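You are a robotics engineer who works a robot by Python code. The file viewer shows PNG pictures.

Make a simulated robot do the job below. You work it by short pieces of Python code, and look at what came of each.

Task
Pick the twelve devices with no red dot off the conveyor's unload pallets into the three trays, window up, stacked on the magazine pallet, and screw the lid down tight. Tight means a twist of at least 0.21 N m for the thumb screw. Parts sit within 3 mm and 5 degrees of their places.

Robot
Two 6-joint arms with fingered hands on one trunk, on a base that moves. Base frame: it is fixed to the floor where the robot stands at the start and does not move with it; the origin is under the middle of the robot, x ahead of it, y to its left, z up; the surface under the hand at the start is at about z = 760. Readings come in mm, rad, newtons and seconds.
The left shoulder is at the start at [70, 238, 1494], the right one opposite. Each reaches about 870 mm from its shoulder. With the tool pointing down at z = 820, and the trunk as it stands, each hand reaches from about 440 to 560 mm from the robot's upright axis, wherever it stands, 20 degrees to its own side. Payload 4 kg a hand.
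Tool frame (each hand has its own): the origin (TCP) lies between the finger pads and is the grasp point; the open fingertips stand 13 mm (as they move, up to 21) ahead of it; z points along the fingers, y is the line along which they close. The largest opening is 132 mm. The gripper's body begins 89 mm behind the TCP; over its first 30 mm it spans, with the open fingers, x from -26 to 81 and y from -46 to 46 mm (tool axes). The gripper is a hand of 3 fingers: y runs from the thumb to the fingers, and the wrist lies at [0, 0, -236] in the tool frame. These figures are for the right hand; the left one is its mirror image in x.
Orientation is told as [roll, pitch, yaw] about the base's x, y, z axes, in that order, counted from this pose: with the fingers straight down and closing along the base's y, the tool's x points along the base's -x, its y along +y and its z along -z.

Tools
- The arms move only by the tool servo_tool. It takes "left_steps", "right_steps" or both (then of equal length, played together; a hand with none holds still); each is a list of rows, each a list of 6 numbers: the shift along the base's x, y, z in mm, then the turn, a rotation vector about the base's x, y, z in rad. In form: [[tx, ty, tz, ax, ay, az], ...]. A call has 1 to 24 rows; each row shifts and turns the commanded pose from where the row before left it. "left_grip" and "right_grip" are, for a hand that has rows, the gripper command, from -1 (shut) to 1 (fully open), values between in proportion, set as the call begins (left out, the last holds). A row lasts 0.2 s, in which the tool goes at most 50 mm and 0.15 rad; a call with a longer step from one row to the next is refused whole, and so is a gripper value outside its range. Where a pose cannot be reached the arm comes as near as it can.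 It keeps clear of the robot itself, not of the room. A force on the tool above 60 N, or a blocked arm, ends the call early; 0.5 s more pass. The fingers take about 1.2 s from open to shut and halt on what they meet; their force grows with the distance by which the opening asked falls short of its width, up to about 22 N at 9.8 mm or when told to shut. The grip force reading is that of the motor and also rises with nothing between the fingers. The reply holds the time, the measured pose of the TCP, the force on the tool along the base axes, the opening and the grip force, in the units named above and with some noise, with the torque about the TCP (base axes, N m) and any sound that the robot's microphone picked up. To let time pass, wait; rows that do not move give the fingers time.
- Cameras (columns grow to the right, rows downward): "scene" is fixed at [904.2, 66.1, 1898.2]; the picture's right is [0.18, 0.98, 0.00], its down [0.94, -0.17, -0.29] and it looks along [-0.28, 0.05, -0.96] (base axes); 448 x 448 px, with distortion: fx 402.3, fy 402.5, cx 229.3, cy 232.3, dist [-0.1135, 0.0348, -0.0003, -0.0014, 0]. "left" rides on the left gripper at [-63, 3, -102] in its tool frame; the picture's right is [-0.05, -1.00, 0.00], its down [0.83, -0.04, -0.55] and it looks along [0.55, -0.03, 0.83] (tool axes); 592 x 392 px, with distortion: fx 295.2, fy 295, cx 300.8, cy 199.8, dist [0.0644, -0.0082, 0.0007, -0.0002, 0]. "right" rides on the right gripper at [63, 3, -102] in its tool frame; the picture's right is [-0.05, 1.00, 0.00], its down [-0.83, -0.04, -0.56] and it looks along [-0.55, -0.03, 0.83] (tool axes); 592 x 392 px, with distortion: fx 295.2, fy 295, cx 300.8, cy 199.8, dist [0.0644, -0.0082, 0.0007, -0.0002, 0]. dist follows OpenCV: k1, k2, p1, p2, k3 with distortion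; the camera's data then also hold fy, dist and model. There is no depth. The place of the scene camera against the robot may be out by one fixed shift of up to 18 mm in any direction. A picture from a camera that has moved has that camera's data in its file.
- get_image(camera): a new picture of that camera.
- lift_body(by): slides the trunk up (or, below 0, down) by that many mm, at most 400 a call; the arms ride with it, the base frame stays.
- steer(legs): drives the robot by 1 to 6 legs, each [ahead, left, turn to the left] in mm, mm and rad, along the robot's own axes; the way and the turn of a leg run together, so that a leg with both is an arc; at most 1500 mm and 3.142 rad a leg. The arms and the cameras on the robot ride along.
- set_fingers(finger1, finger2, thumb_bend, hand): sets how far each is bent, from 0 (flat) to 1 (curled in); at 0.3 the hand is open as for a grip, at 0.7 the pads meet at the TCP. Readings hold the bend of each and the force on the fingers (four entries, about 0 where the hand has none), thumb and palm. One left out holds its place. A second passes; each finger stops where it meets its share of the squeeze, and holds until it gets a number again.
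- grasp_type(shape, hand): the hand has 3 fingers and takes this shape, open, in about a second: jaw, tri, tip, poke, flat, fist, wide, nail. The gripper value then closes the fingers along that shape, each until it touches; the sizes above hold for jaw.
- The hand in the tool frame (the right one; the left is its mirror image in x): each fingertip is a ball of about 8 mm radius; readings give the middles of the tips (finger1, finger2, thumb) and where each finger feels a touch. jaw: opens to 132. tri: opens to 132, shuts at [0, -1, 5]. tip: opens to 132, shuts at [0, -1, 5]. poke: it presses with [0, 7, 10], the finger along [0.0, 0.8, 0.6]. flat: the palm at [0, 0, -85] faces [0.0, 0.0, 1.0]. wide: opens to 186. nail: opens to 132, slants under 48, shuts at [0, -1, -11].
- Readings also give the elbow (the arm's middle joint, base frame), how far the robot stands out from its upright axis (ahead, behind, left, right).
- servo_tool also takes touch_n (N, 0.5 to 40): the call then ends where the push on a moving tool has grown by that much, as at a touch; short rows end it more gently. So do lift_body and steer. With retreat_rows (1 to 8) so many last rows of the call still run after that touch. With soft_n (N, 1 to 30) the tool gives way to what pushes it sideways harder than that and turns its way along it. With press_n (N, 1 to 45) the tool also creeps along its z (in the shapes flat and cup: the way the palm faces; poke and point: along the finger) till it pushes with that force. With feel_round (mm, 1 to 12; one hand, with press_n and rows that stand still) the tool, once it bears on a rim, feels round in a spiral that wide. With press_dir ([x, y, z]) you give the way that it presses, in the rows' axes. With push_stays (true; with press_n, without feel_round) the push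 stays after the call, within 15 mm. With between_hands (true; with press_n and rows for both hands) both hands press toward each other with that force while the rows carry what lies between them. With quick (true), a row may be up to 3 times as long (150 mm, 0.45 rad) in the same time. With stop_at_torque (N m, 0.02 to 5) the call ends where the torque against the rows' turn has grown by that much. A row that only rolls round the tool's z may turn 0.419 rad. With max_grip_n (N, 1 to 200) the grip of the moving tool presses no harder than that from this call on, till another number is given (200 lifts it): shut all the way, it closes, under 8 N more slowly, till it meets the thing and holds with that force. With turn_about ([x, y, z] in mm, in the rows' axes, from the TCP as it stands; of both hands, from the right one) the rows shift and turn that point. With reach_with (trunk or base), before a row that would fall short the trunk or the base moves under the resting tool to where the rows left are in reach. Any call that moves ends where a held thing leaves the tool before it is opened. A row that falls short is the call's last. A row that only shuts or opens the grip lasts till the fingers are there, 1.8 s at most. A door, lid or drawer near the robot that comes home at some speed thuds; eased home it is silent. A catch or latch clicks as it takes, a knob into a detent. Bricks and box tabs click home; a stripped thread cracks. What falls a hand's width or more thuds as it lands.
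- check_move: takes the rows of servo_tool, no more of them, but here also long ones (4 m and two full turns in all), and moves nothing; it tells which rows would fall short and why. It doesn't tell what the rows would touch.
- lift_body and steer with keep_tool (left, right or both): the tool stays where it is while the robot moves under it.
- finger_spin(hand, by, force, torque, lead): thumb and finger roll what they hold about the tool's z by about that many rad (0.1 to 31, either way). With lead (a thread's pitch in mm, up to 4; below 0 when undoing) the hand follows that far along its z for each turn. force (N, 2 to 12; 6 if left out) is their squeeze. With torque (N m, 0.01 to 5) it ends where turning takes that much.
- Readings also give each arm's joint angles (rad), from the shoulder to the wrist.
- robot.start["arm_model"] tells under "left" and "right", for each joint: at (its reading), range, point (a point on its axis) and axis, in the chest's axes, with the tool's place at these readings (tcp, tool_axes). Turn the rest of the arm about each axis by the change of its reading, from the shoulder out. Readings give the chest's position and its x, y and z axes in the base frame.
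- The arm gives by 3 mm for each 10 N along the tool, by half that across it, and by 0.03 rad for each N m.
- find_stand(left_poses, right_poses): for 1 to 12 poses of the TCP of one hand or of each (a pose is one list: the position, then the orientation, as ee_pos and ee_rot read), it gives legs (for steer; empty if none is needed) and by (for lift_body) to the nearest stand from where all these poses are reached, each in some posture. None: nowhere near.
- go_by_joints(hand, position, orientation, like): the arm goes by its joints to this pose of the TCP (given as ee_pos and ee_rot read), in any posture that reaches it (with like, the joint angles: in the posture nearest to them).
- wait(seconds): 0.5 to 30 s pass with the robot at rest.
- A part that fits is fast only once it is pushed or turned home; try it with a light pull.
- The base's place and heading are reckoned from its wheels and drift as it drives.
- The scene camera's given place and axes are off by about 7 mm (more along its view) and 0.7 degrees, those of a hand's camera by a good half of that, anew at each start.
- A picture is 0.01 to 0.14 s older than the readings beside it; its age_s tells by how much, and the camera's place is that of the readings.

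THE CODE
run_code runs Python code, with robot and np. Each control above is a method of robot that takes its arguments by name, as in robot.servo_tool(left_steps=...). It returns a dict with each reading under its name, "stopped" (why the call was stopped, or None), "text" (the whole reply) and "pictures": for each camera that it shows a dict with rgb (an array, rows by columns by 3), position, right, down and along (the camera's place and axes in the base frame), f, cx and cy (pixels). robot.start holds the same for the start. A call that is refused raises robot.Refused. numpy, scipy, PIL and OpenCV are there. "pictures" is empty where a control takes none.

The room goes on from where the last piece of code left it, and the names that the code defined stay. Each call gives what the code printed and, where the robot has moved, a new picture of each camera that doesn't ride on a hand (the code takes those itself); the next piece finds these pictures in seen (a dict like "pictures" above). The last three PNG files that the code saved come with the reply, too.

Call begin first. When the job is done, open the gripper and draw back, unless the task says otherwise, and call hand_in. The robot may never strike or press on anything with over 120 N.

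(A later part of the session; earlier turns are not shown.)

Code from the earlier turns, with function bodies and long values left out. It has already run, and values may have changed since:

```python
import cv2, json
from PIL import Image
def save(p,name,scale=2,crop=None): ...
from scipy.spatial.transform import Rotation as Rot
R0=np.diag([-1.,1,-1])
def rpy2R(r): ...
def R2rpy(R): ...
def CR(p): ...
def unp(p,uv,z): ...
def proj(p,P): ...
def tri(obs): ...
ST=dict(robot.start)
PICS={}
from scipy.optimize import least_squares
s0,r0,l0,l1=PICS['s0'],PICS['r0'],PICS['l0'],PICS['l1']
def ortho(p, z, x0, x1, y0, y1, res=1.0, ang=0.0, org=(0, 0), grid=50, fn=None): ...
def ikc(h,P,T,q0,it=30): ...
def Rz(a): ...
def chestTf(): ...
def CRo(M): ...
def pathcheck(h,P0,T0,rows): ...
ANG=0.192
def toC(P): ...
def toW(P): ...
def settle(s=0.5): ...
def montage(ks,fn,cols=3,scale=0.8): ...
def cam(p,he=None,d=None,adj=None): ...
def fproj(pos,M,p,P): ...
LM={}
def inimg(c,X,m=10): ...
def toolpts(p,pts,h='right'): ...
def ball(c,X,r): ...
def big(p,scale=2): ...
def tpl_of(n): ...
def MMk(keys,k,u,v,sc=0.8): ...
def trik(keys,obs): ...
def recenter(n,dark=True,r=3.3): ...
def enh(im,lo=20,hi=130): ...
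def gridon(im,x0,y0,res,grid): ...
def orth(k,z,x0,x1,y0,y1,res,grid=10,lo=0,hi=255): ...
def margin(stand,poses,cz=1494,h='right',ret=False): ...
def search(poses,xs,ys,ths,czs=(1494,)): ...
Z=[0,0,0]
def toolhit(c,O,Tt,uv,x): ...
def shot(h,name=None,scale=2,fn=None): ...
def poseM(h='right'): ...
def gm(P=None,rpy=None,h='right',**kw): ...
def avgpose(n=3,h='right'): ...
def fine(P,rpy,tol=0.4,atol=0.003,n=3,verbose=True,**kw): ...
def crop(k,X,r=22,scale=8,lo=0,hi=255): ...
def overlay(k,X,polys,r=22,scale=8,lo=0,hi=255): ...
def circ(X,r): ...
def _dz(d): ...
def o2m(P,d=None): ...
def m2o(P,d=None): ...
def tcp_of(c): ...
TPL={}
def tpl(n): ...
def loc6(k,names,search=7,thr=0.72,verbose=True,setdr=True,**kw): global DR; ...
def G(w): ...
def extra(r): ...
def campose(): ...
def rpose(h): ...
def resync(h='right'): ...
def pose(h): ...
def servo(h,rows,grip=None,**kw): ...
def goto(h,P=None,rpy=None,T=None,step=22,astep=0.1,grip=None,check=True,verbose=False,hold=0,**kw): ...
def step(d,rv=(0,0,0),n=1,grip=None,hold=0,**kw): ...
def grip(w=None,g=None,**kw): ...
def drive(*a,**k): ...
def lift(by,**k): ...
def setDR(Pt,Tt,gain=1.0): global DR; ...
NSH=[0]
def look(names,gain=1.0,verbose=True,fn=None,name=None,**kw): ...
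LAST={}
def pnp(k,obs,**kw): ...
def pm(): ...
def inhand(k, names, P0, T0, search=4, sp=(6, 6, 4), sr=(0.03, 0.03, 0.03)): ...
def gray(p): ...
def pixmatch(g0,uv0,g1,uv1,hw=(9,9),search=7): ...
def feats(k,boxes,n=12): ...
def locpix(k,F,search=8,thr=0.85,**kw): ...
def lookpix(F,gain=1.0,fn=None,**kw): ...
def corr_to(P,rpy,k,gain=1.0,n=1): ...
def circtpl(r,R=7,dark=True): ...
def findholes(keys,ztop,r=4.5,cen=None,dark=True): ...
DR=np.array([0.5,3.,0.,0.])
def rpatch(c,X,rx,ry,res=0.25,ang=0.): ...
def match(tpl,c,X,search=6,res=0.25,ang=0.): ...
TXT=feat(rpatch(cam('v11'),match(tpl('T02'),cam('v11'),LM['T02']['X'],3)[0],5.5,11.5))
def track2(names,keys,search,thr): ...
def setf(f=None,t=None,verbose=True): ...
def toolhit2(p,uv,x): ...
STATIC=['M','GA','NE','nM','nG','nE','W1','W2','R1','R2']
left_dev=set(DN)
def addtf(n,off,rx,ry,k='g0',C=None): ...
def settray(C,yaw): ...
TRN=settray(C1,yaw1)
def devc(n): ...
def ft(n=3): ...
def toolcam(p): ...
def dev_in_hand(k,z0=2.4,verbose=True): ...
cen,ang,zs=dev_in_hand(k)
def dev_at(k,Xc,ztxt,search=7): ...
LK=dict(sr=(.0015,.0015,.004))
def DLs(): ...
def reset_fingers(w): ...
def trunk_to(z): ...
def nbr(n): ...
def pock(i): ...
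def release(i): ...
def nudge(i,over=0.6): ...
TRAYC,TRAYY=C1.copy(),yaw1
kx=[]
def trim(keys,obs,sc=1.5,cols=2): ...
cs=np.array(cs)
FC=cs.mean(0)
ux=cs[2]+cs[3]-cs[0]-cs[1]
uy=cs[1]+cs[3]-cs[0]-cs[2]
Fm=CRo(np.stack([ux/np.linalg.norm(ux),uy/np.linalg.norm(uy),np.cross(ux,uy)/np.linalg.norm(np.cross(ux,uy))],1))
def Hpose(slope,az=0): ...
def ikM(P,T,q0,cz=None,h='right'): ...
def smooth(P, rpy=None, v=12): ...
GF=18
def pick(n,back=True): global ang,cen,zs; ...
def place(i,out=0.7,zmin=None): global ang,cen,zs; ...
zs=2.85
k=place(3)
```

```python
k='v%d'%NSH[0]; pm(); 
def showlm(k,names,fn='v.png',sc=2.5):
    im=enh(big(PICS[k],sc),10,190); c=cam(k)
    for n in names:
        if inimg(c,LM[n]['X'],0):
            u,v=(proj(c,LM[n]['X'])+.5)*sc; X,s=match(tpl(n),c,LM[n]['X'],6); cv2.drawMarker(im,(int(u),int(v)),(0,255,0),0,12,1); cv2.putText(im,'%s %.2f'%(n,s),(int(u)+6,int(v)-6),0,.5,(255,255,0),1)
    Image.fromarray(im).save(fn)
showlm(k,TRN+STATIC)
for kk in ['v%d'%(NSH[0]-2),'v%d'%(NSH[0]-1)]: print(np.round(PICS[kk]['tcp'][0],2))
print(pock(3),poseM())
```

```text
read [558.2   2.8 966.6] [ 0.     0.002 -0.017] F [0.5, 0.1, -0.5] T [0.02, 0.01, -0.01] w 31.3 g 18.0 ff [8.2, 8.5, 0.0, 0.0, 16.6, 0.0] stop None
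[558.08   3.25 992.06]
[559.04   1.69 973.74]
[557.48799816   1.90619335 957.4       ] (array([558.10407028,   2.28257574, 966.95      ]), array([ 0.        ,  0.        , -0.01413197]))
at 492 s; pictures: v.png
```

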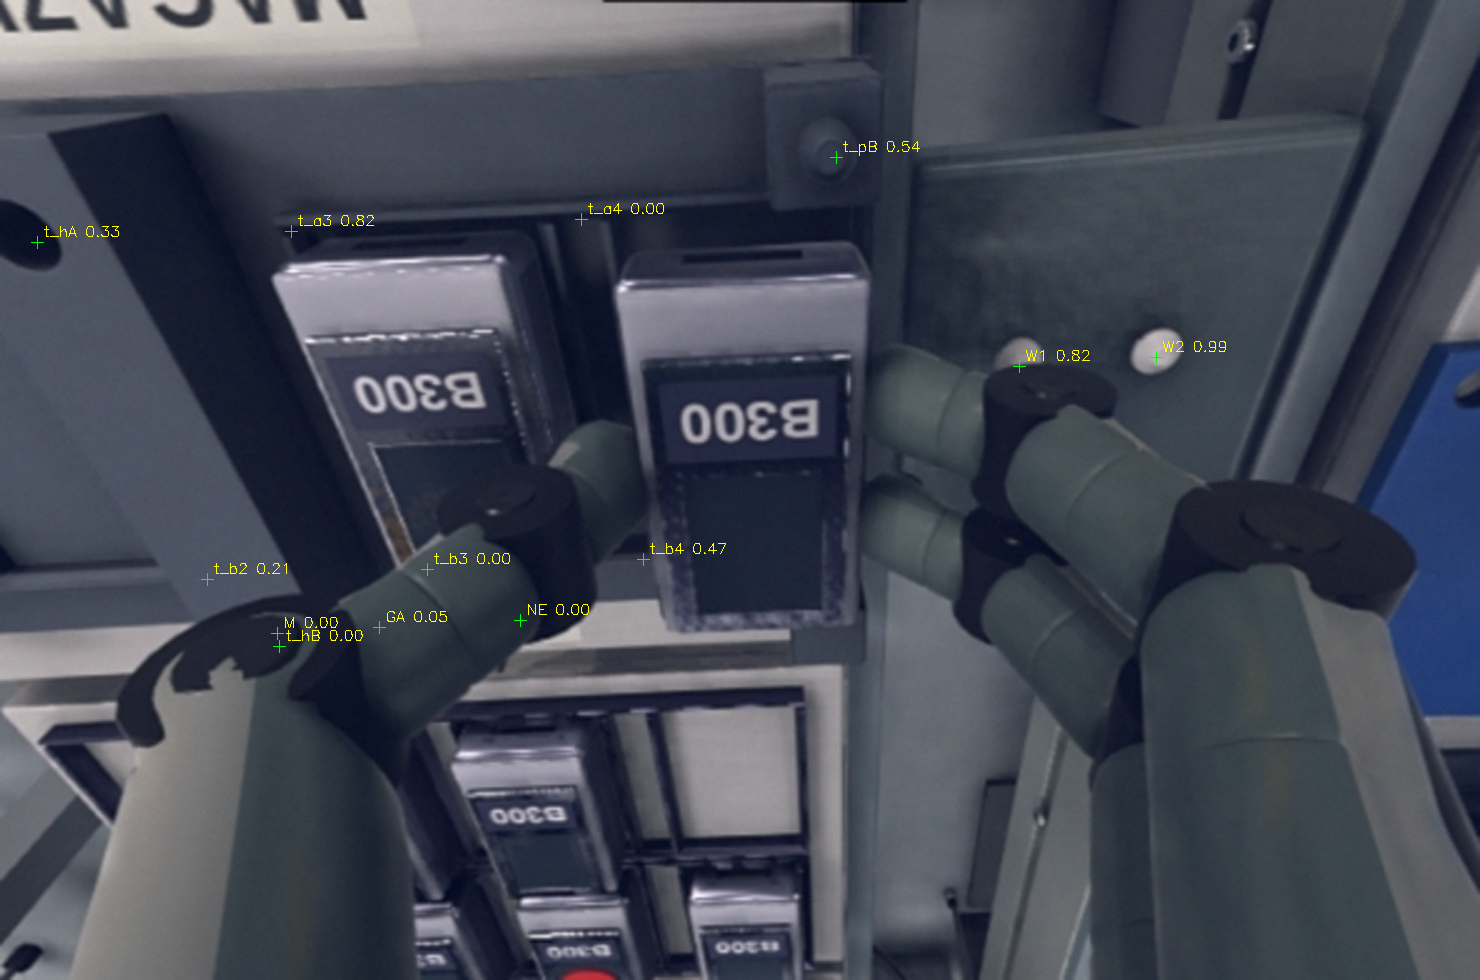

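```python
PLACED={}
def regplaced(i,d):
    n='P%d'%i; X=pock(i)+[d['off'][0]-12,d['off'][1]+.4,-1.6]; LM[n]=dict(X=X,obs={}); TPL[n]=TXT; PLACED[i]=n
def TLs(): return TRN+list(PLACED.values())+DLs()
regplaced(2,dict(off=[0.2,-0.1]))
def place(i,out=0.7,zmin=None,carry=True):
    global cen,ang,zs
    PC=pock(i); top=TRAYC[2]; sg=1 if i>=2 else -1; zt=top+31
    if carry:
        smooth([690,np.clip(PC[1],-170,-20),max(972,poseM()[0][2])],Z); smooth([655,np.clip(PC[1],-170,-20),zt],Z)
        smooth([PC[0],PC[1],zt],Z)
    k=look(TLs(),search=8,verbose=False,**LK); cen,ang,z2=dev_in_hand(k,zs); assert abs(z2-zs)<1.2
    zseat=top-1.6-zs; tp=np.array([PC[0]-cen[0],PC[1]-cen[1]+sg*out,0]); rp=[0,0,TRAYY-ang]
    if carry: gm(tp+[0,0,zseat+21],rp,step=5); look(TLs(),gain=.6,verbose=False,**LK)
    gm(tp+[0,0,zseat+13],rp,step=4); look(TLs(),gain=.5,verbose=False,**LK)
    zl=zseat+(zmin if zmin is not None else {0:1.5,1:5,2:8,3:4.5}[i])
    r=gm(tp+[0,0,zl],rp,step=1.5,touch_n=2.2); k=look(TLs(),gain=.3,verbose=False,**LK); Pt=PICS[k]['tcp'][0]
    print('  pocket',i,'device off',np.round(Pt[:2]+cen[:2]-PC[:2],2),'above seat',round(Pt[2]-zseat,1),'F',ST['right_mean force'],'ff',ST['right_finger forces'],LAST['n'])
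    return k
def release(i):
    PC=pock(i); top=TRAYC[2]
    if i>=2: setf(f=0.54,verbose=False)
    else: setf(t=0.54,verbose=False)
    settle(); step([0,0,8],n=4); gm([poseM()[0][0],poseM()[0][1],top+31],step=8); k=look(TLs(),gain=.5,verbose=False,fn='v.png',**LK)
    d=dev_at(k,PC,top-1.6); print('  placed',d,LAST['n']); return d
def nudge(i,over=0.6):
    PC=pock(i); top=TRAYC[2]; sg=1 if i>=2 else -1
    for j in range(3): setf(f=0.53,t=1.0,verbose=False) if sg>0 else setf(f=1.0,t=0.53,verbose=False)
    tips=ft(2); surf=(tips[0,1]+tips[1,1])/2-8 if sg>0 else tips[2,1]+9; zb=tips[0,2] if sg>0 else tips[2,2]; print('  tips',tips.tolist())
    yend=PC[1]+sg*(17-over)-surf; y0=yend+sg*11; z=top-6.4+zb+(0 if sg>0 else 1)
    gm([PC[0],y0,top+14],Z,step=8); look(TLs(),gain=.6,verbose=False,**LK)
    gm([PC[0],y0,z],Z,step=3,touch_n=3); k=look(TLs(),gain=.5,verbose=False,**LK)
    gm([PC[0],yend,z],Z,step=1.5,touch_n=3); pm()
    step([0,sg*5,0],n=2); step([0,0,30],n=3); k=look(TLs(),gain=.5,verbose=False,fn='v.png',**LK); d=dev_at(k,PC,top-1.6); print('  nudged',d); return d
def good(d): return d is not None and max(map(abs,d['off']))<1.3 and abs(d['yaw'])<0.025 and d['ncc']>0.85 and abs(d['dz'])<1.5
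k=place(3,carry=False); d=release(3); print(good(d))
```

```text
in hand: centre [-0.62  0.32  2.85] yaw 0.0098 z by scale 2.8 ncc 0.973
  pocket 3 device off [-0.9   0.41] above seat 5.9 F [-0.1, 0.15, -0.57] ff [8.1, 8.5, 0.0, 0.0, 16.6, 0.0] 4/5
  placed {'off': [-0.41, 1.34], 'yaw': -0.062, 'dz': 0.5, 'ncc': 0.98} 11/13
False
at 500 s; pictures: scene, v.png
```

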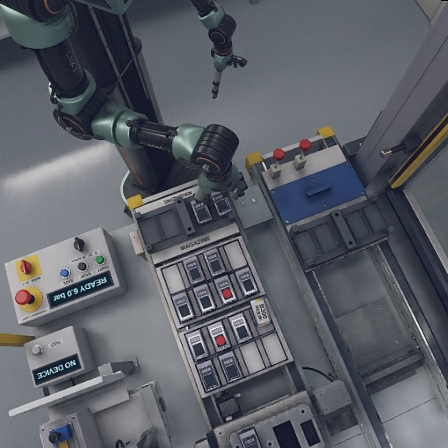

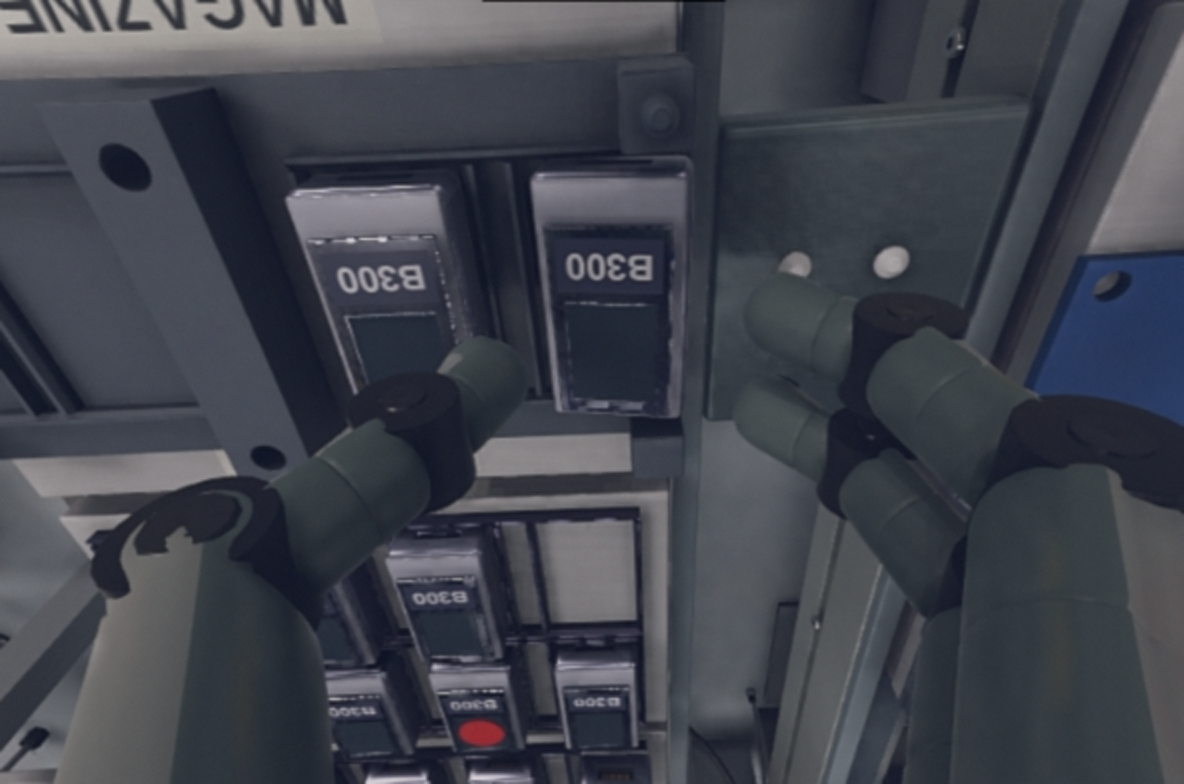

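```python
d=nudge(3); print(good(d))
```

```text
tips [[10.8, 35.1, 4.4], [-12.4, 36.2, 4.8], [0.2, 27.6, -36.3]]
read [557.6  -8.1 957.1] [-0.003  0.004  0.005] F [1.0, 0.0, 0.2] T [0.0, 0.0, 0.04] w 29.0 g 0.1 ff [0.0, 0.1, 0.1, 0.0, 0.0, 0.0] stop None
  nudged {'off': [-1.07, -0.26], 'yaw': 0.005, 'dz': -0.7, 'ncc': 0.98}
True
at 513 s; pictures: scene, v.png
```

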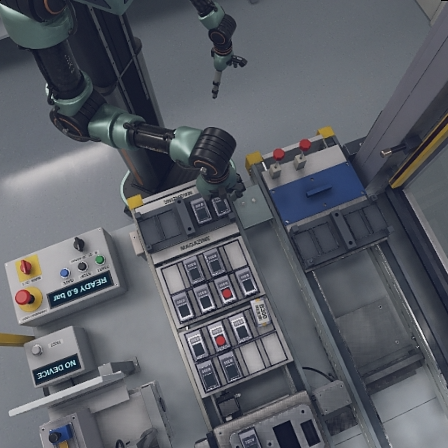

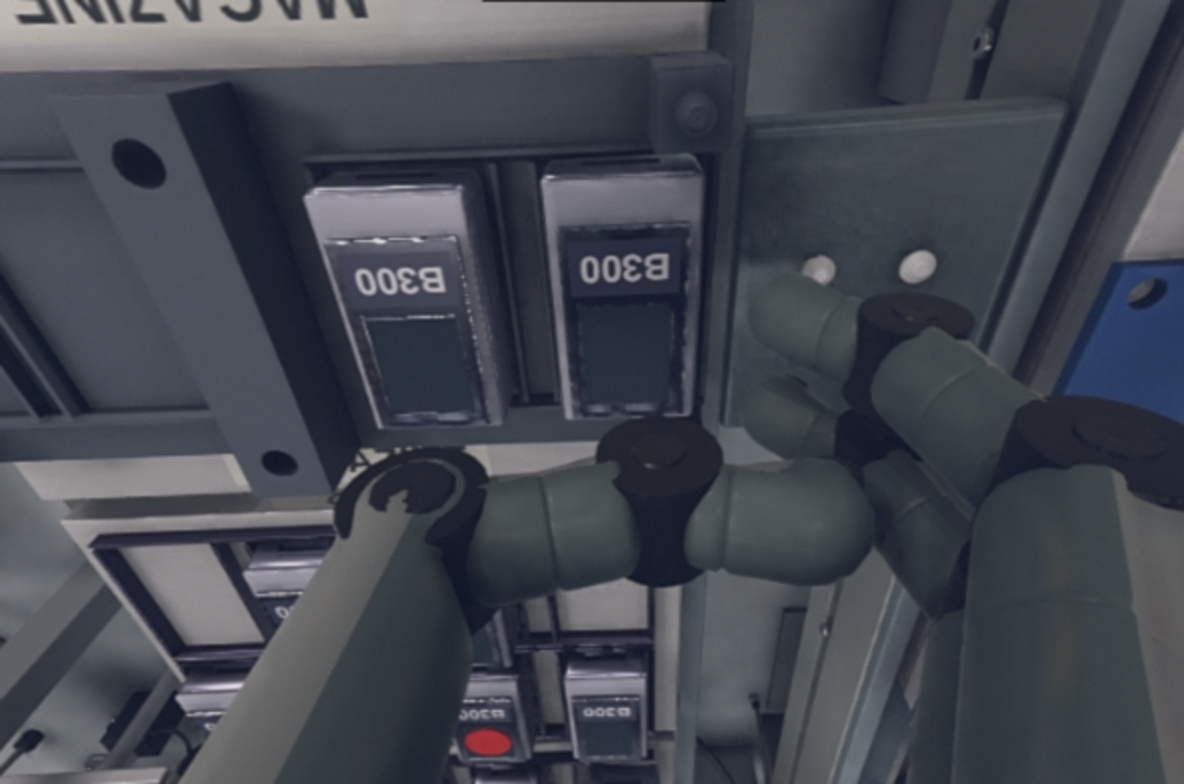

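```python
regplaced(3,d)
from scipy.optimize import minimize
def textrel(k,X0,T=None,search=7):
    c=toolcam(PICS[k]); T=TXT if T is None else T
    X,s=match(T,c,np.array(X0,float),search)
    if X is None or s<0.6: raise RuntimeError('label not seen %s'%s)
    uv=proj(c,X); z0=X0[2]
    r=minimize(lambda x:-match(T,c,unp(c,uv,x[0]),1.5,ang=x[1]/50)[1],[z0,0],method='Nelder-Mead',options=dict(initial_simplex=[[z0,0],[z0+2,0],[z0,1.5]],xatol=.05,fatol=1e-5))
    a=r.x[1]/50; Y,s=match(T,c,unp(c,uv,r.x[0]),1.5,ang=a); return Y,a,s
def look_dev(n,gain=1.):
    settle(); NSH[0]+=1; k='v%d'%NSH[0]; shot('right',k); P,rp=poseM()
    Y,a,s=textrel(k,LM[n]['X']-P); Pt=LM[n]['X']-Y; setDR(Pt,rpy2R(rp),gain); PICS[k]['tcp']=(Pt,rpy2R(rp)); return Pt,a,s
def pick(n,back=True):
    global cen,ang,zs
    tb,fb=nbr(n); assert not(tb and fb)
    X=devc(n); dy=0.5 if tb else (-1.5 if fb else -0.5); w=37 if (tb or fb) else 40
    far_=X[0]>800; z=poseM()[0][2]
    if z<990: step([0,0,992-z],n=2); z=992
    if poseM()[0][0]<650: gm([660,np.clip(poseM()[0][1],-150,-40),z],Z,step=15)
    if far_ and ST['chest position'][2]>1400: gm([780,-92,995],Z); trunk_to(1353)
    gm([X[0],X[1],975],Z); reset_fingers(w); look_dev(n)
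    gm([X[0],X[1]+dy,960],Z,step=8); Pt,a,s=look_dev(n,.6); print(n,'nbrs',tb,fb,'yaw',round(a,3),'ncc',round(float(s),2),'w',ST['right_width']); assert s>0.8 and abs(a)<0.04
    zg=X[2]-3.0
    gm([X[0],X[1]+dy,zg+11],Z,step=5); look_dev(n,.5)
    r=gm([X[0],X[1]+dy,zg],Z,step=3,touch_n=3.5); Pt,a,s=look_dev(n,.3)
    print('  down at',np.round(Pt-[X[0],X[1],zg],2),'F',ST['right_mean force'],'ff',ST['right_finger forces'])
    if Pt[2]-zg>0.9:
        step([0,0,zg-Pt[2]],n=2,touch_n=3); Pt,a,s=look_dev(n,.3); print('  again',np.round(Pt-[X[0],X[1],zg],2),'F',ST['right_mean force'],'ff',ST['right_finger forces'])
    assert Pt[2]-zg<1.6
    grip(g=-1,max_grip_n=GF); settle(1); print('  grip w',ST['right_width'],'ff',ST['right_finger forces'],ST.get('right_touch'),'F',ST['right_mean force'])
    assert 29<ST['right_width']<34
    step([0,0,4],n=3); settle(1); left_dev.discard(n); shot('right','ih0'); _,_,z0=dev_in_hand('ih0',2.7,False)
    p=poseM()[0]; smooth([p[0],p[1],972],v=8); settle(); shot('right','ih')
    cen,ang,zs=dev_in_hand('ih',z0)
    assert 29<ST['right_width']<34 and abs(zs-z0)<0.8 and zs>1.3
    if far_ and back: smooth([780,-92,972],Z); trunk_to(1494); assert ST['right_width']>29
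pick('D31'); k=place(1,out=0.3); save(PICS[k],'v0.png',2)
```

```text
D31 nbrs True False yaw 0.008 ncc 0.98 w 37.1
  down at [ 0.45 -0.67  1.05] F [-0.15, 0.86, 0.93] ff [0.1, 0.2, 0.0, 0.1, 1.6, 0.0]
  again [ 0.63 -0.9   0.35] F [-0.2, 0.96, 2.85] ff [0.8, 0.1, 0.0, 0.0, 3.0, 0.0]
  grip w 32.5 ff [6.5, 6.0, 0.0, 0.0, 9.1, 0.0] [[11.3, 19.0, 7.5], [-12.0, 18.3, 7.4], [0.4, -17.4, 3.8]] F [0.28, 1.59, 2.22]
  in hand: centre [-0.54  0.81  2.73] yaw 0.0131 z by scale 2.8 ncc 0.974
  >> stopped in row 16 (right hand): the held thing left the tool; the commanded pose is now the measured one
Traceback (most recent call last):
  File "code63", line 38, in <module>
    pick('D31'); k=place(1,out=0.3); save(PICS[k],'v0.png',2)
    ~~~~^^^^^^^
  File "code63", line 37, in pick
    if far_ and back: smooth([780,-92,972],Z); trunk_to(1494); assert ST['right_width']>29
                      ~~~~~~^^^^^^^^^^^^^^^^^
  File "code58", line 13, in smooth
    if r['stopped']: raise RuntimeError(r['stopped'])
                     ^^^^^^^^^^^^^^^^^^^^^^^^^^^^^^^^
RuntimeError: stopped in row 16 (right hand): the held thing left the tool; the commanded pose is now the measured one
at 544 s; pictures: scene
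```

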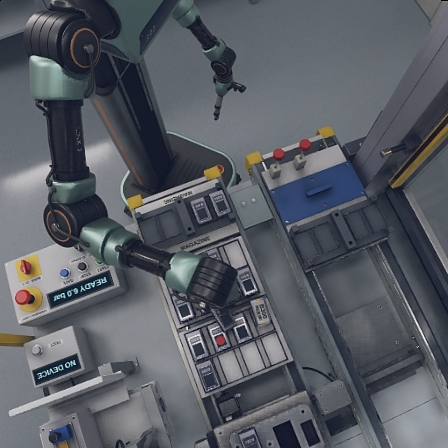

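```python
print([l for l in ST['text'].split('\n') if not l.startswith('left')]); pm()
settle(); shot('right','x2'); step([0,0,20],n=2); grip(g=1,max_grip_n=200); settle(1); k=look(DLs(),name='x3',**LK)
for kk in ['ih0','ih']:
    st=PICS[kk]['st']; print(kk,st['right_fingertips'],st['right_finger forces'],st['right_width'],st['right_grip_force'],st.get('right_touch'),st['right_bend'])
montage(['ih0','ih','x2','x3'],'m.png',cols=2,scale=1.5)
```

```text
['time_s: 543.8', 'right_ee_pos: [783.7, 58.2, 971.8]', 'right_ee_rot: [0.003, 0.0, 0.187]', 'right_ft_force: [-0.4, 1.1, 0.7]', 'right_torque: [0.02, 0.02, 0.01]', 'right_width: 3.4', 'right_grip_force: 0.1', 'right_shape: jaw', 'right_bend: [0.69, 0.69, 0.69]', 'right_finger forces: [0.1, 1.0, 0.0, 0.1, 0.0, 0.0]', 'right_fingertips: [[12.3, 8.7, 5.3], [-12.2, 9.8, 4.4], [-0.2, -10.7, 4.2]]', 'right_touch: [-, [-16.3, 8.1, 14.0], -]', 'right_joint angles: [0.223, 0.794, 0.0, 1.634, 0.806, -1.834, -0.771]', 'right_elbow: [594.5, -190.4, 1146.7]', "right joints allow a turn about the tool's z of: [3.665, -2.094]", 'trunk travel left (down, up): [-803.0, 137.0]', 'robot x, y, heading: [128.4, -34.1, 0.942]', 'stands out: [512.0, 271.0, 349.0, 546.0]', 'chest position: [129.9, -35.3, 1357.9]', 'chest axes: [[0.5891, 0.8081, -0.0009], [-0.8081, 0.5891, 0.0007], [0.0011, 0.0003, 1.0]]', 'stopped in row 16 (right hand): the held thing left the tool; the commanded pose is now the measured one']
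read [779.5 -90.4 971.3] [ 0.003  0.    -0.002] F [-0.4, 1.1, 0.7] T [0.02, 0.02, 0.01] w 3.4 g 0.1 ff [0.1, 1.0, 0.0, 0.1, 0.0, 0.0] stop stopped in row 16 (right hand): the held thing left the tool; the commanded pose is now the measured one
x3 seen TCP [783.98 -91.6  991.41] [ 0.0021  0.0008 -0.0044] off [ 4.76 -0.88  0.23] n 6/9 med 0.77 DR [ 3.751e+00  9.810e-01  1.000e-03 -3.110e-01]
ih0 [[11.7, 23.1, 4.7], [-12.3, 23.8, 4.8], [0.0, -24.2, 4.9]] [8.1, 8.0, 0.1, 0.0, 16.0, 0.0] 31.8 17.5 [[12.6, 17.1, 5.5], [-11.8, 17.9, 4.0], [0.2, -18.8, 3.4]] [0.61, 0.61, 0.6]
ih [[11.7, 23.1, 4.7], [-12.3, 23.8, 4.8], [0.0, -24.2, 4.9]] [8.1, 8.0, 0.1, 0.0, 16.1, 0.0] 31.8 18.1 [[12.4, 18.3, 5.5], [-12.3, 17.3, 5.2], [-0.4, -18.3, 3.9]] [0.61, 0.61, 0.6]
at 548 s; pictures: scene, m.png
```

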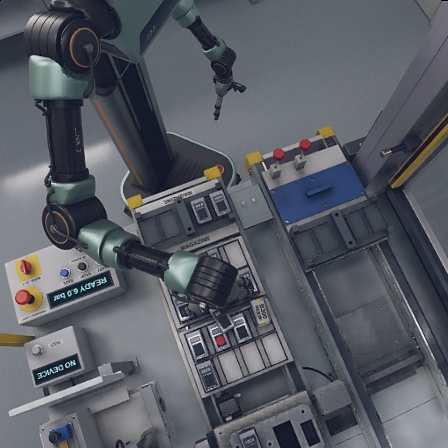

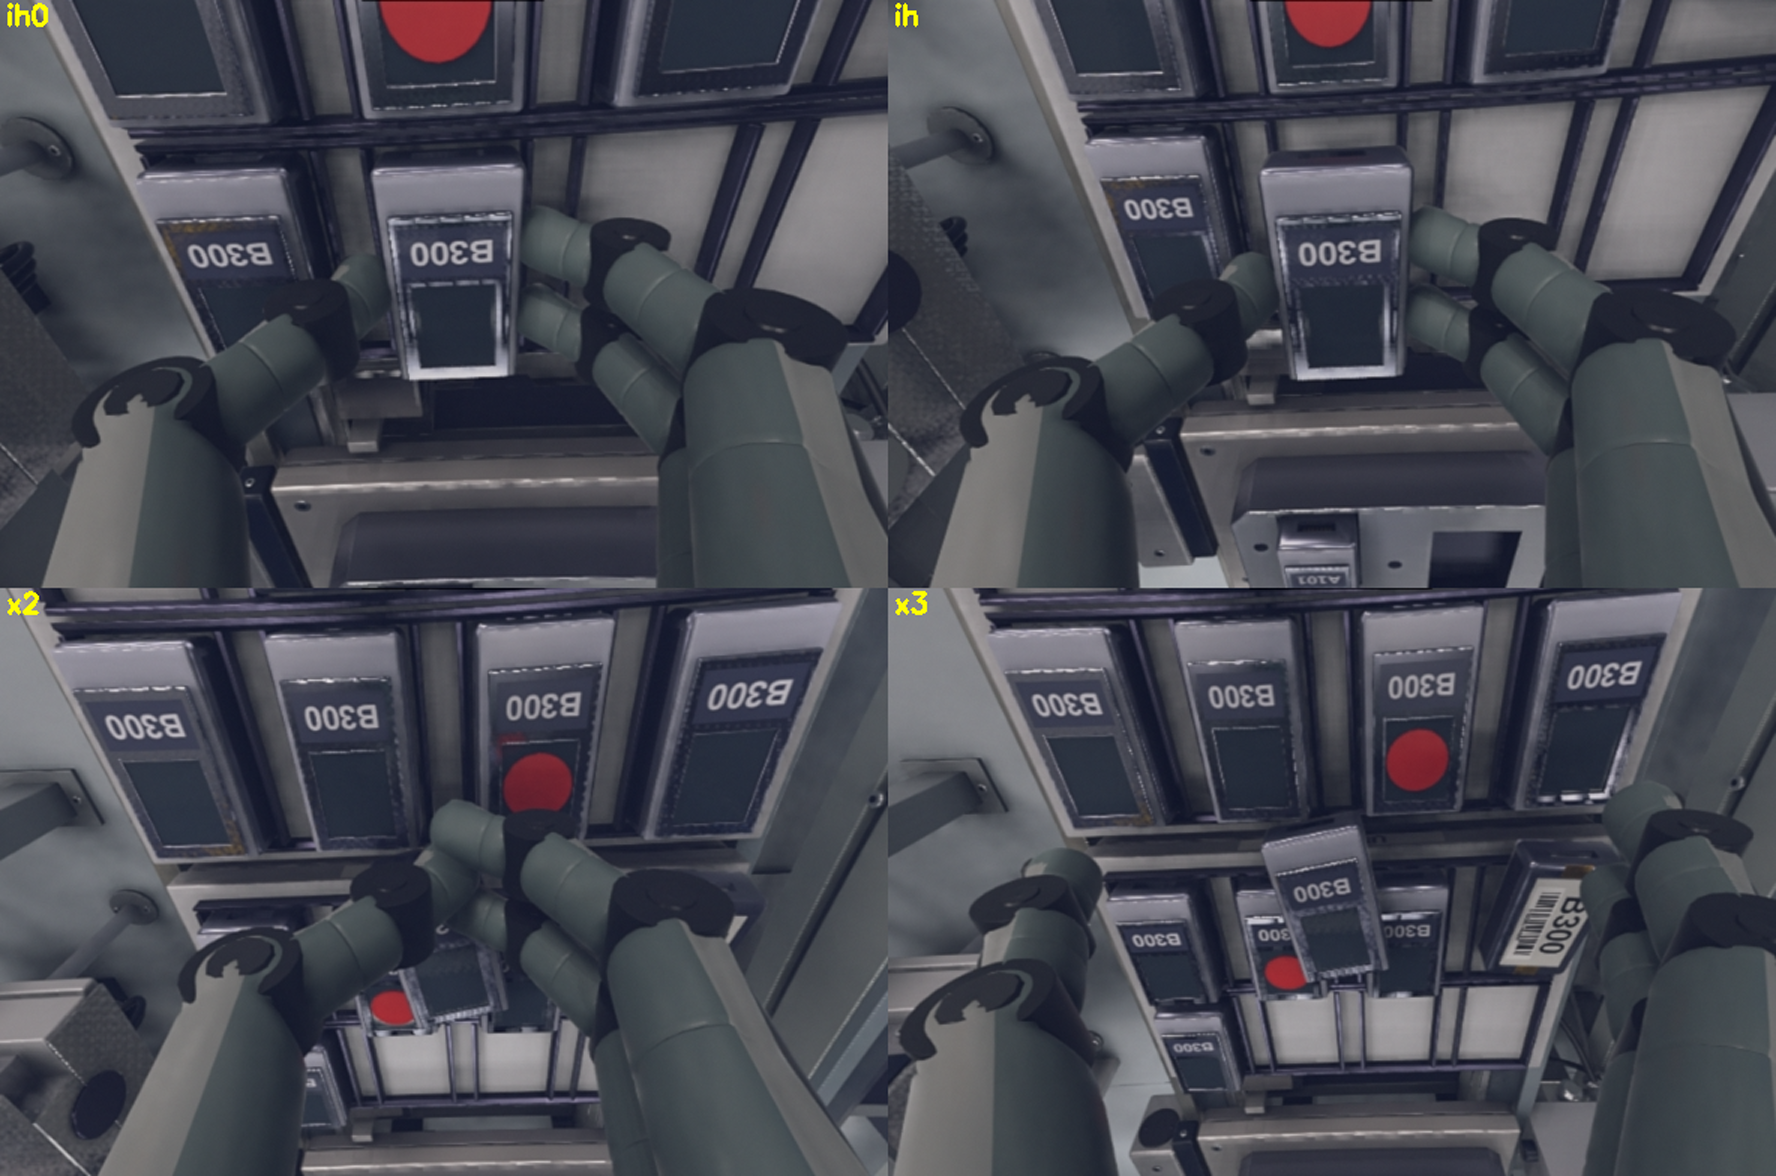

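```python
OK_=[n for n in DLs() if n not in('D21','D22')]
kz=[]
for i,P in enumerate([[800,-92,1005],[815,-60,1000],[815,-125,1000],[835,-92,995]]):
    gm(P,Z); kz.append(look(OK_,name='z%d'%i,**LK))
def fitlabel(keys,X0,rp0,T=None):
    # 6-DOF fit of the label template over several pictures
    T=TXT if T is None else T
    rx=(T.shape[0]-1)/2*.25; ry=(T.shape[1]-1)/2*.25
    gx,gy=np.meshgrid(np.arange(-rx,rx+.01,.25),np.arange(-ry,ry+.01,.25),indexing='ij'); L=np.c_[gx.ravel(),gy.ravel(),0*gx.ravel()]
    Tn=(T-T.mean())/T.std(); cs=[cam(k) for k in keys]; gs=[PICS[k]['rgb'].astype('f4').mean(2) for k in keys]
    def f(x):
        W=x[:3]+L@Rot.from_euler('xyz',x[3:]).as_matrix().T; out=[]
        for c,g in zip(cs,gs):
            uv=fproj(c['position'],np.stack([c['right'],c['down'],c['along']],1),c,W).astype('f4')
            im=cv2.GaussianBlur(cv2.remap(g,uv[:,0].reshape(T.shape),uv[:,1].reshape(T.shape),cv2.INTER_CUBIC),(0,0),1.5)
            out.append(((im-im.mean())/im.std()-Tn)[::2,::2].ravel())
        return np.concatenate(out)
    def jac(x):
        h=[.1,.1,.1,.005,.005,.005]; return np.stack([(f(x+np.eye(6)[i]*h[i])-f(x-np.eye(6)[i]*h[i]))/(2*h[i]) for i in range(6)],1)
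    s=least_squares(f,np.r_[X0,rp0],jac=jac,x_scale=[1,1,1,.05,.05,.05],max_nfev=40); return s.x,1-np.mean(s.fun**2)/2
obs=[]
for k in kz:
    best=max(((match(TXT,cam(k),np.array([815,-95,961.]),18,ang=a),a) for a in np.arange(0,0.4,.05)),key=lambda t:t[0][1]); print(k,best); obs.append((cam(k),proj(cam(k),best[0][0])))
X,e=tri(obs); print(X,e)
x,s=fitlabel(kz,X,[0,0,best[1]]); print(np.round(x,3),s)
montage(kz,'m.png',cols=2,scale=1.5)
```

```text
z0 seen TCP [ 799.78  -92.17 1004.51] [ 0.0038 -0.0001 -0.0011] off [-0.22 -0.17 -0.49] n 3/7 med 1.43 DR [ 3.635e+00  1.038e+00 -1.000e-03 -8.050e-01]
z1 seen TCP [814.09 -58.69 999.74] [ 0.0003 -0.0006  0.0048] off [-0.91  1.31 -0.26] n 2/2 med 0.01 DR [ 2.427  1.326  0.004 -1.062]
z2 seen TCP [ 815.4  -126.4   997.84] [-0.0008 -0.0012 -0.    ] off [ 0.4  -1.4  -2.16] n 3/3 med 0.45 DR [ 2.828 -0.062  0.004 -3.217]
z3 seen TCP [833.01 -92.71 997.38] [-0.0015 -0.0007  0.0037] off [-1.99 -0.71  2.38] n 2/2 med 0.15 DR [ 0.504 -1.624  0.008 -0.833]
z0 ((array([807.90078753, -99.2459086 , 961.        ]), np.float32(0.9828488)), np.float64(0.2))
z1 ((array([807.94782079, -98.1600308 , 961.        ]), np.float32(0.9639109)), np.float64(0.15000000000000002))
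z2 ((array([807.93471917, -99.53702332, 961.        ]), np.float32(0.97208214)), np.float64(0.2))
z3 ((array([807.36653683, -99.24607633, 961.        ]), np.float32(0.96722025)), np.float64(0.2))
[808.53758315 -99.1958803  959.08805252] [[0.3, -0.5], [-1.0, -0.3], [0.0, -0.3], [0.6, 1.5]]
[ 8.08529e+02 -9.91870e+01  9.59150e+02 -2.00000e-02 -7.70000e-02
  1.69000e-01] 0.910026
at 554 s; pictures: scene, m.png
```

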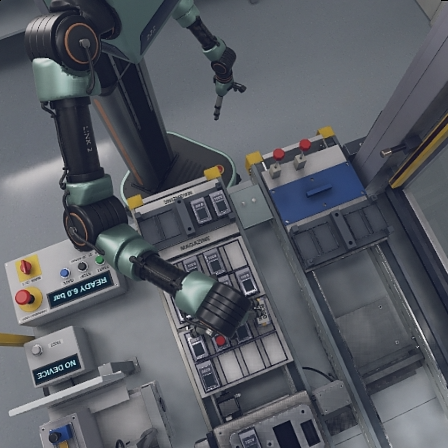

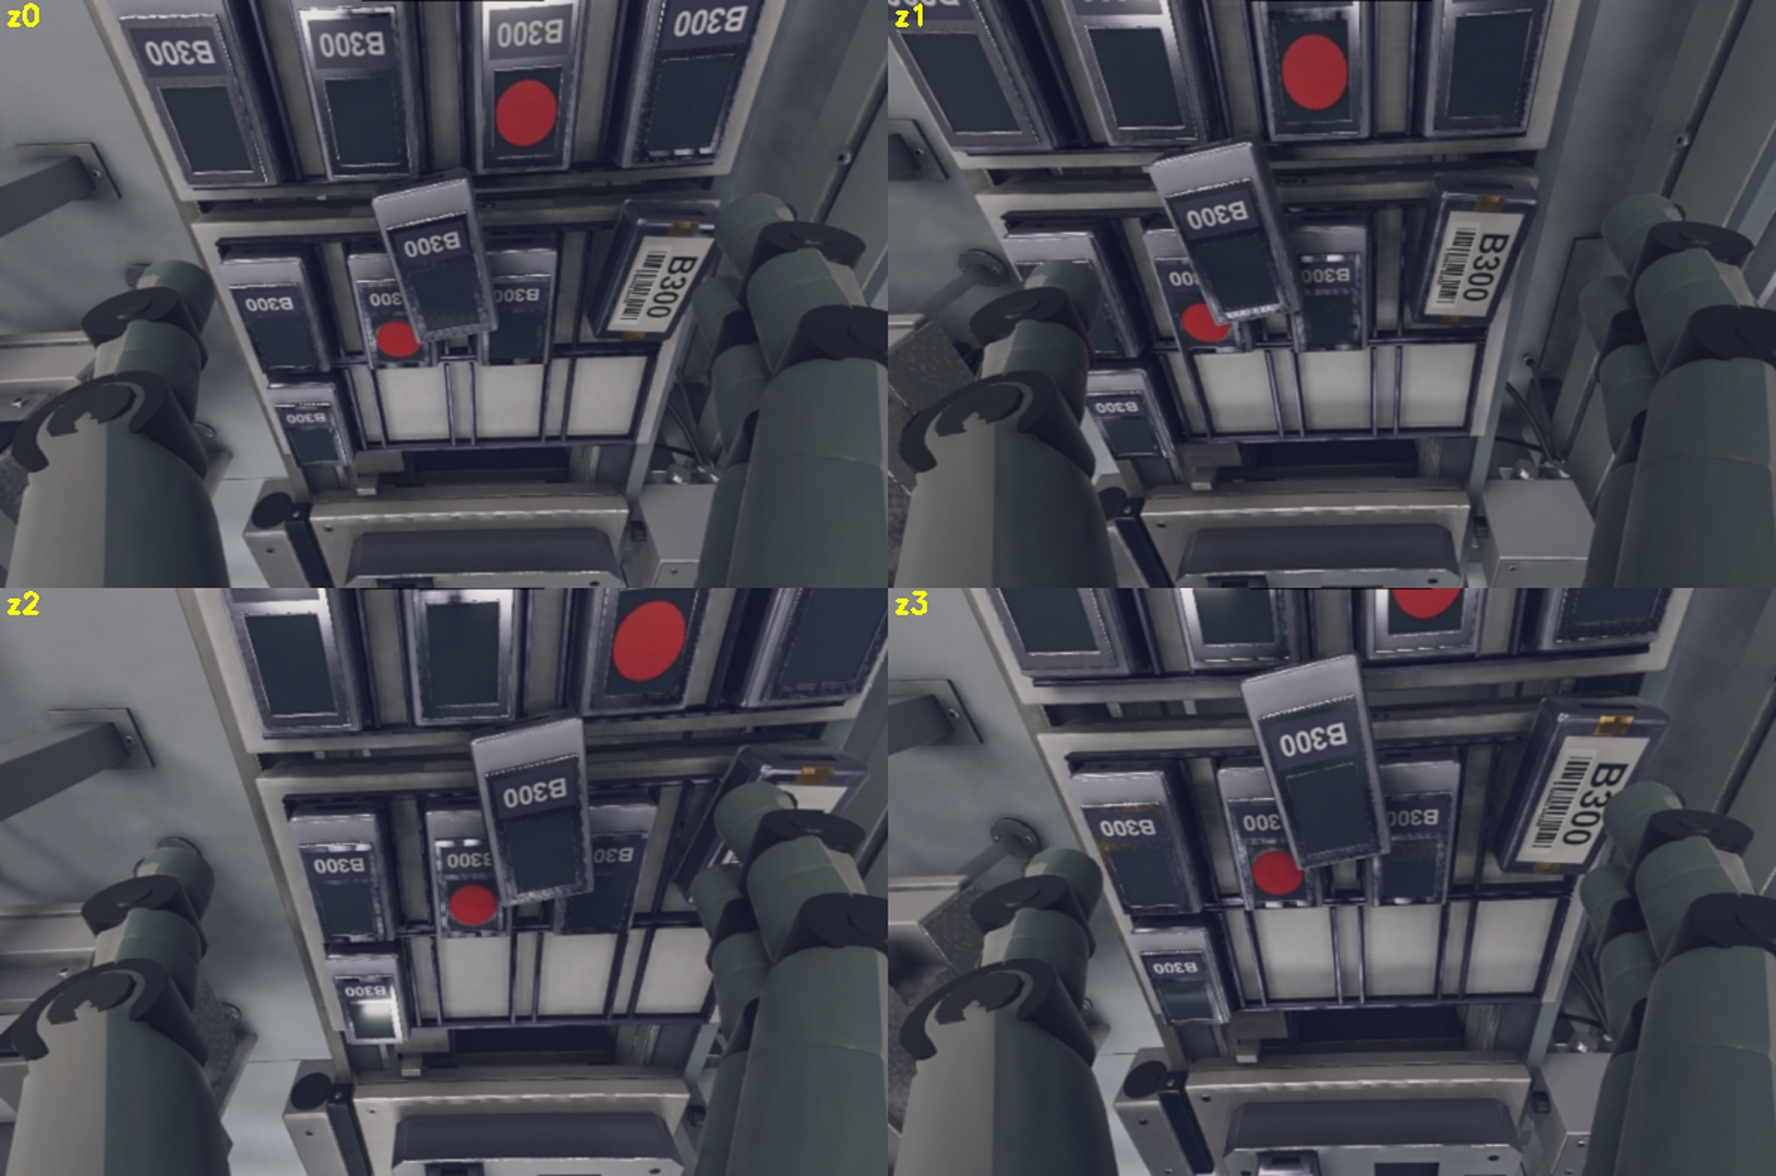

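```python
for k in ['x3','z0']:
    loc6(k,['D10','D11','D12','D13','R1'],setdr=False,**LK)
    for n in ['D10','D11','D12','D13','R1','D20','D30','R2']:
        X,s=match(tpl(n),cam(k),LM[n]['X'],9); print('  ',n,None if X is None else np.round(X-LM[n]['X'],2)[:2],round(float(s),2))
sc=shot('scene'); 
Image.fromarray(np.hstack([ortho(s0,941,600,1020,-260,60,0.5,ang=ANG),ortho(sc,941,600,1020,-260,60,0.5,ang=ANG)])).save('o.png')
Image.fromarray(np.hstack([orth('h1',922.3,730,990,-215,25,0.3,10),orth('z0',922.3,730,990,-215,25,0.3,10)])).save('o2.png')
```

```text
x3 TCP [784.24 -91.67 991.78] [ 0.0024  0.0001 -0.0014] DR [ 0.504  -1.624   0.0079 -0.8333] n 1 / 5 med 1.34 
   D10 [ 0.73 -0.3 ] 0.98
   D11 [-0.04 -0.6 ] 0.97
   D12 [-0.47  0.61] 0.96
   D13 [ 0.11 -0.01] 0.97
   R1 [-0.06  0.65] 0.9
   D20 [ 0.98 -0.02] 0.98
   D30 [ 1.03 -0.49] 0.96
   R2 [0.58 2.01] 0.67
z0 TCP [ 799.71  -91.76 1005.34] [ 0.0035 -0.0007 -0.0011] DR [ 0.504  -1.624   0.0079 -0.8333] n 1 / 5 med 1.49 
   D10 [ 0.65 -0.29] 0.97
   D11 [-0.11 -0.67] 0.93
   D12 [-0.52  0.52] 0.86
   D13 [ 0.04 -0.06] 0.95
   R1 [0.03 0.54] 0.85
   D20 [ 0.79 -0.01] 0.98
   D30 [ 0.98 -0.49] 0.95
   R2 [-3.2   7.48] 0.52
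at 554 s; pictures: o.png, o2.png
```

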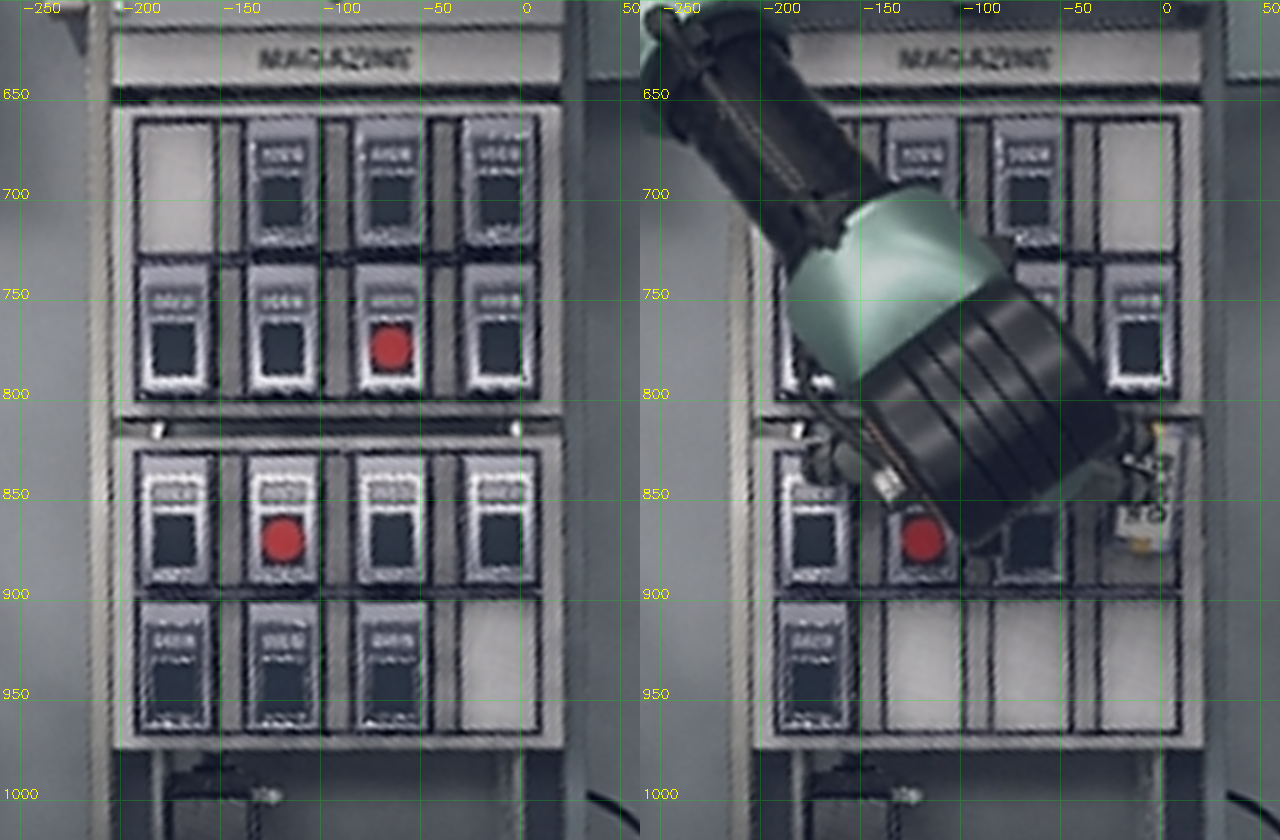

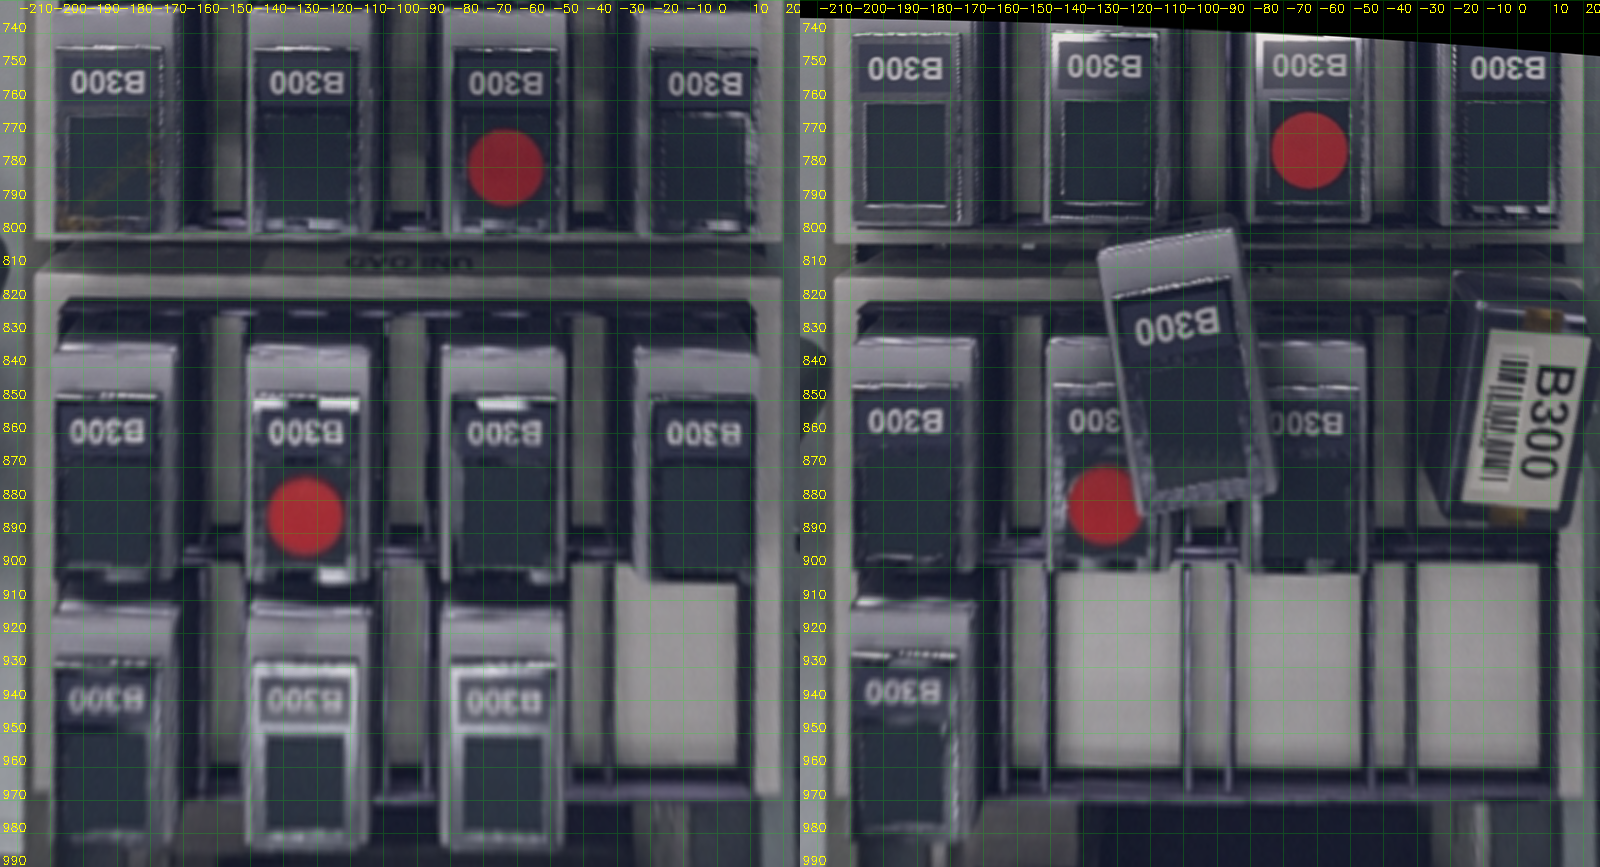

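```python
Rd=Rot.from_euler('xyz',[0,-0.06,0.169]).as_matrix(); Ld=x[:3].copy(); Th_=Rd@R0; rp=R2rpy(Th_)
def look_obj(L,Rd,gain=1.,T=None,search=7):
    settle(); NSH[0]+=1; k='v%d'%NSH[0]; shot('right',k); P,rp_=poseM(); Rh=rpy2R(rp_)@R0.T
    Y,a,s=textrel(k,Rh.T@(L-P),T,search); Pt=L-Rh@Y; setDR(Pt,rpy2R(rp_),gain); print('   label in tool',np.round(Y,2),round(a,3),round(float(s),2)); return Y,a,s
Pg=Ld+Rd@np.array([12.3,-0.9,-3.4]); up=Rd[:,2]
gm(Pg+up*32,rp); reset_fingers(44); look_obj(Ld,Rd)
gm(Pg+up*16,rp,step=6); Y,a,s=look_obj(Ld,Rd,.6)
gm(Pg,rp,step=3,touch_n=2.5); look_obj(Ld,Rd,.3); pm()
grip(g=-1,max_grip_n=200); settle(1); pm(); print(ST.get('right_touch'))
shot('right','ih0',fn='v.png'); dev_in_hand('ih0',3.4)
```

```text
label in tool [-14.25   0.79 -29.02] 0.014 0.98
   label in tool [-11.44   1.35 -11.2 ] 0.016 0.98
   label in tool [-11.73  -0.18   3.91] 0.015 0.98
read [820.2 -97.8 955.7] [ 0.    -0.062  0.168] F [-0.4, 0.1, -0.5] T [0.0, 0.04, 0.02] w 43.5 g 0.0 ff [0.0, 0.1, 0.1, 0.0, 0.0, 0.1] stop None
read [821.  -98.6 954.6] [ 0.    -0.062  0.168] F [-0.2, 0.1, 0.6] T [0.03, -0.02, -0.02] w 30.1 g 22.2 ff [10.8, 10.2, 0.1, 0.1, 21.0, 0.0] stop None
[[10.3, 16.9, 5.1], [-11.6, 17.1, 5.1], [-0.1, -19.4, 3.7]]
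  in hand: centre [0.73 0.56 3.4 ] yaw 0.0268 z by scale 4.3 ncc 0.974
at 566 s; pictures: scene, v.png
```

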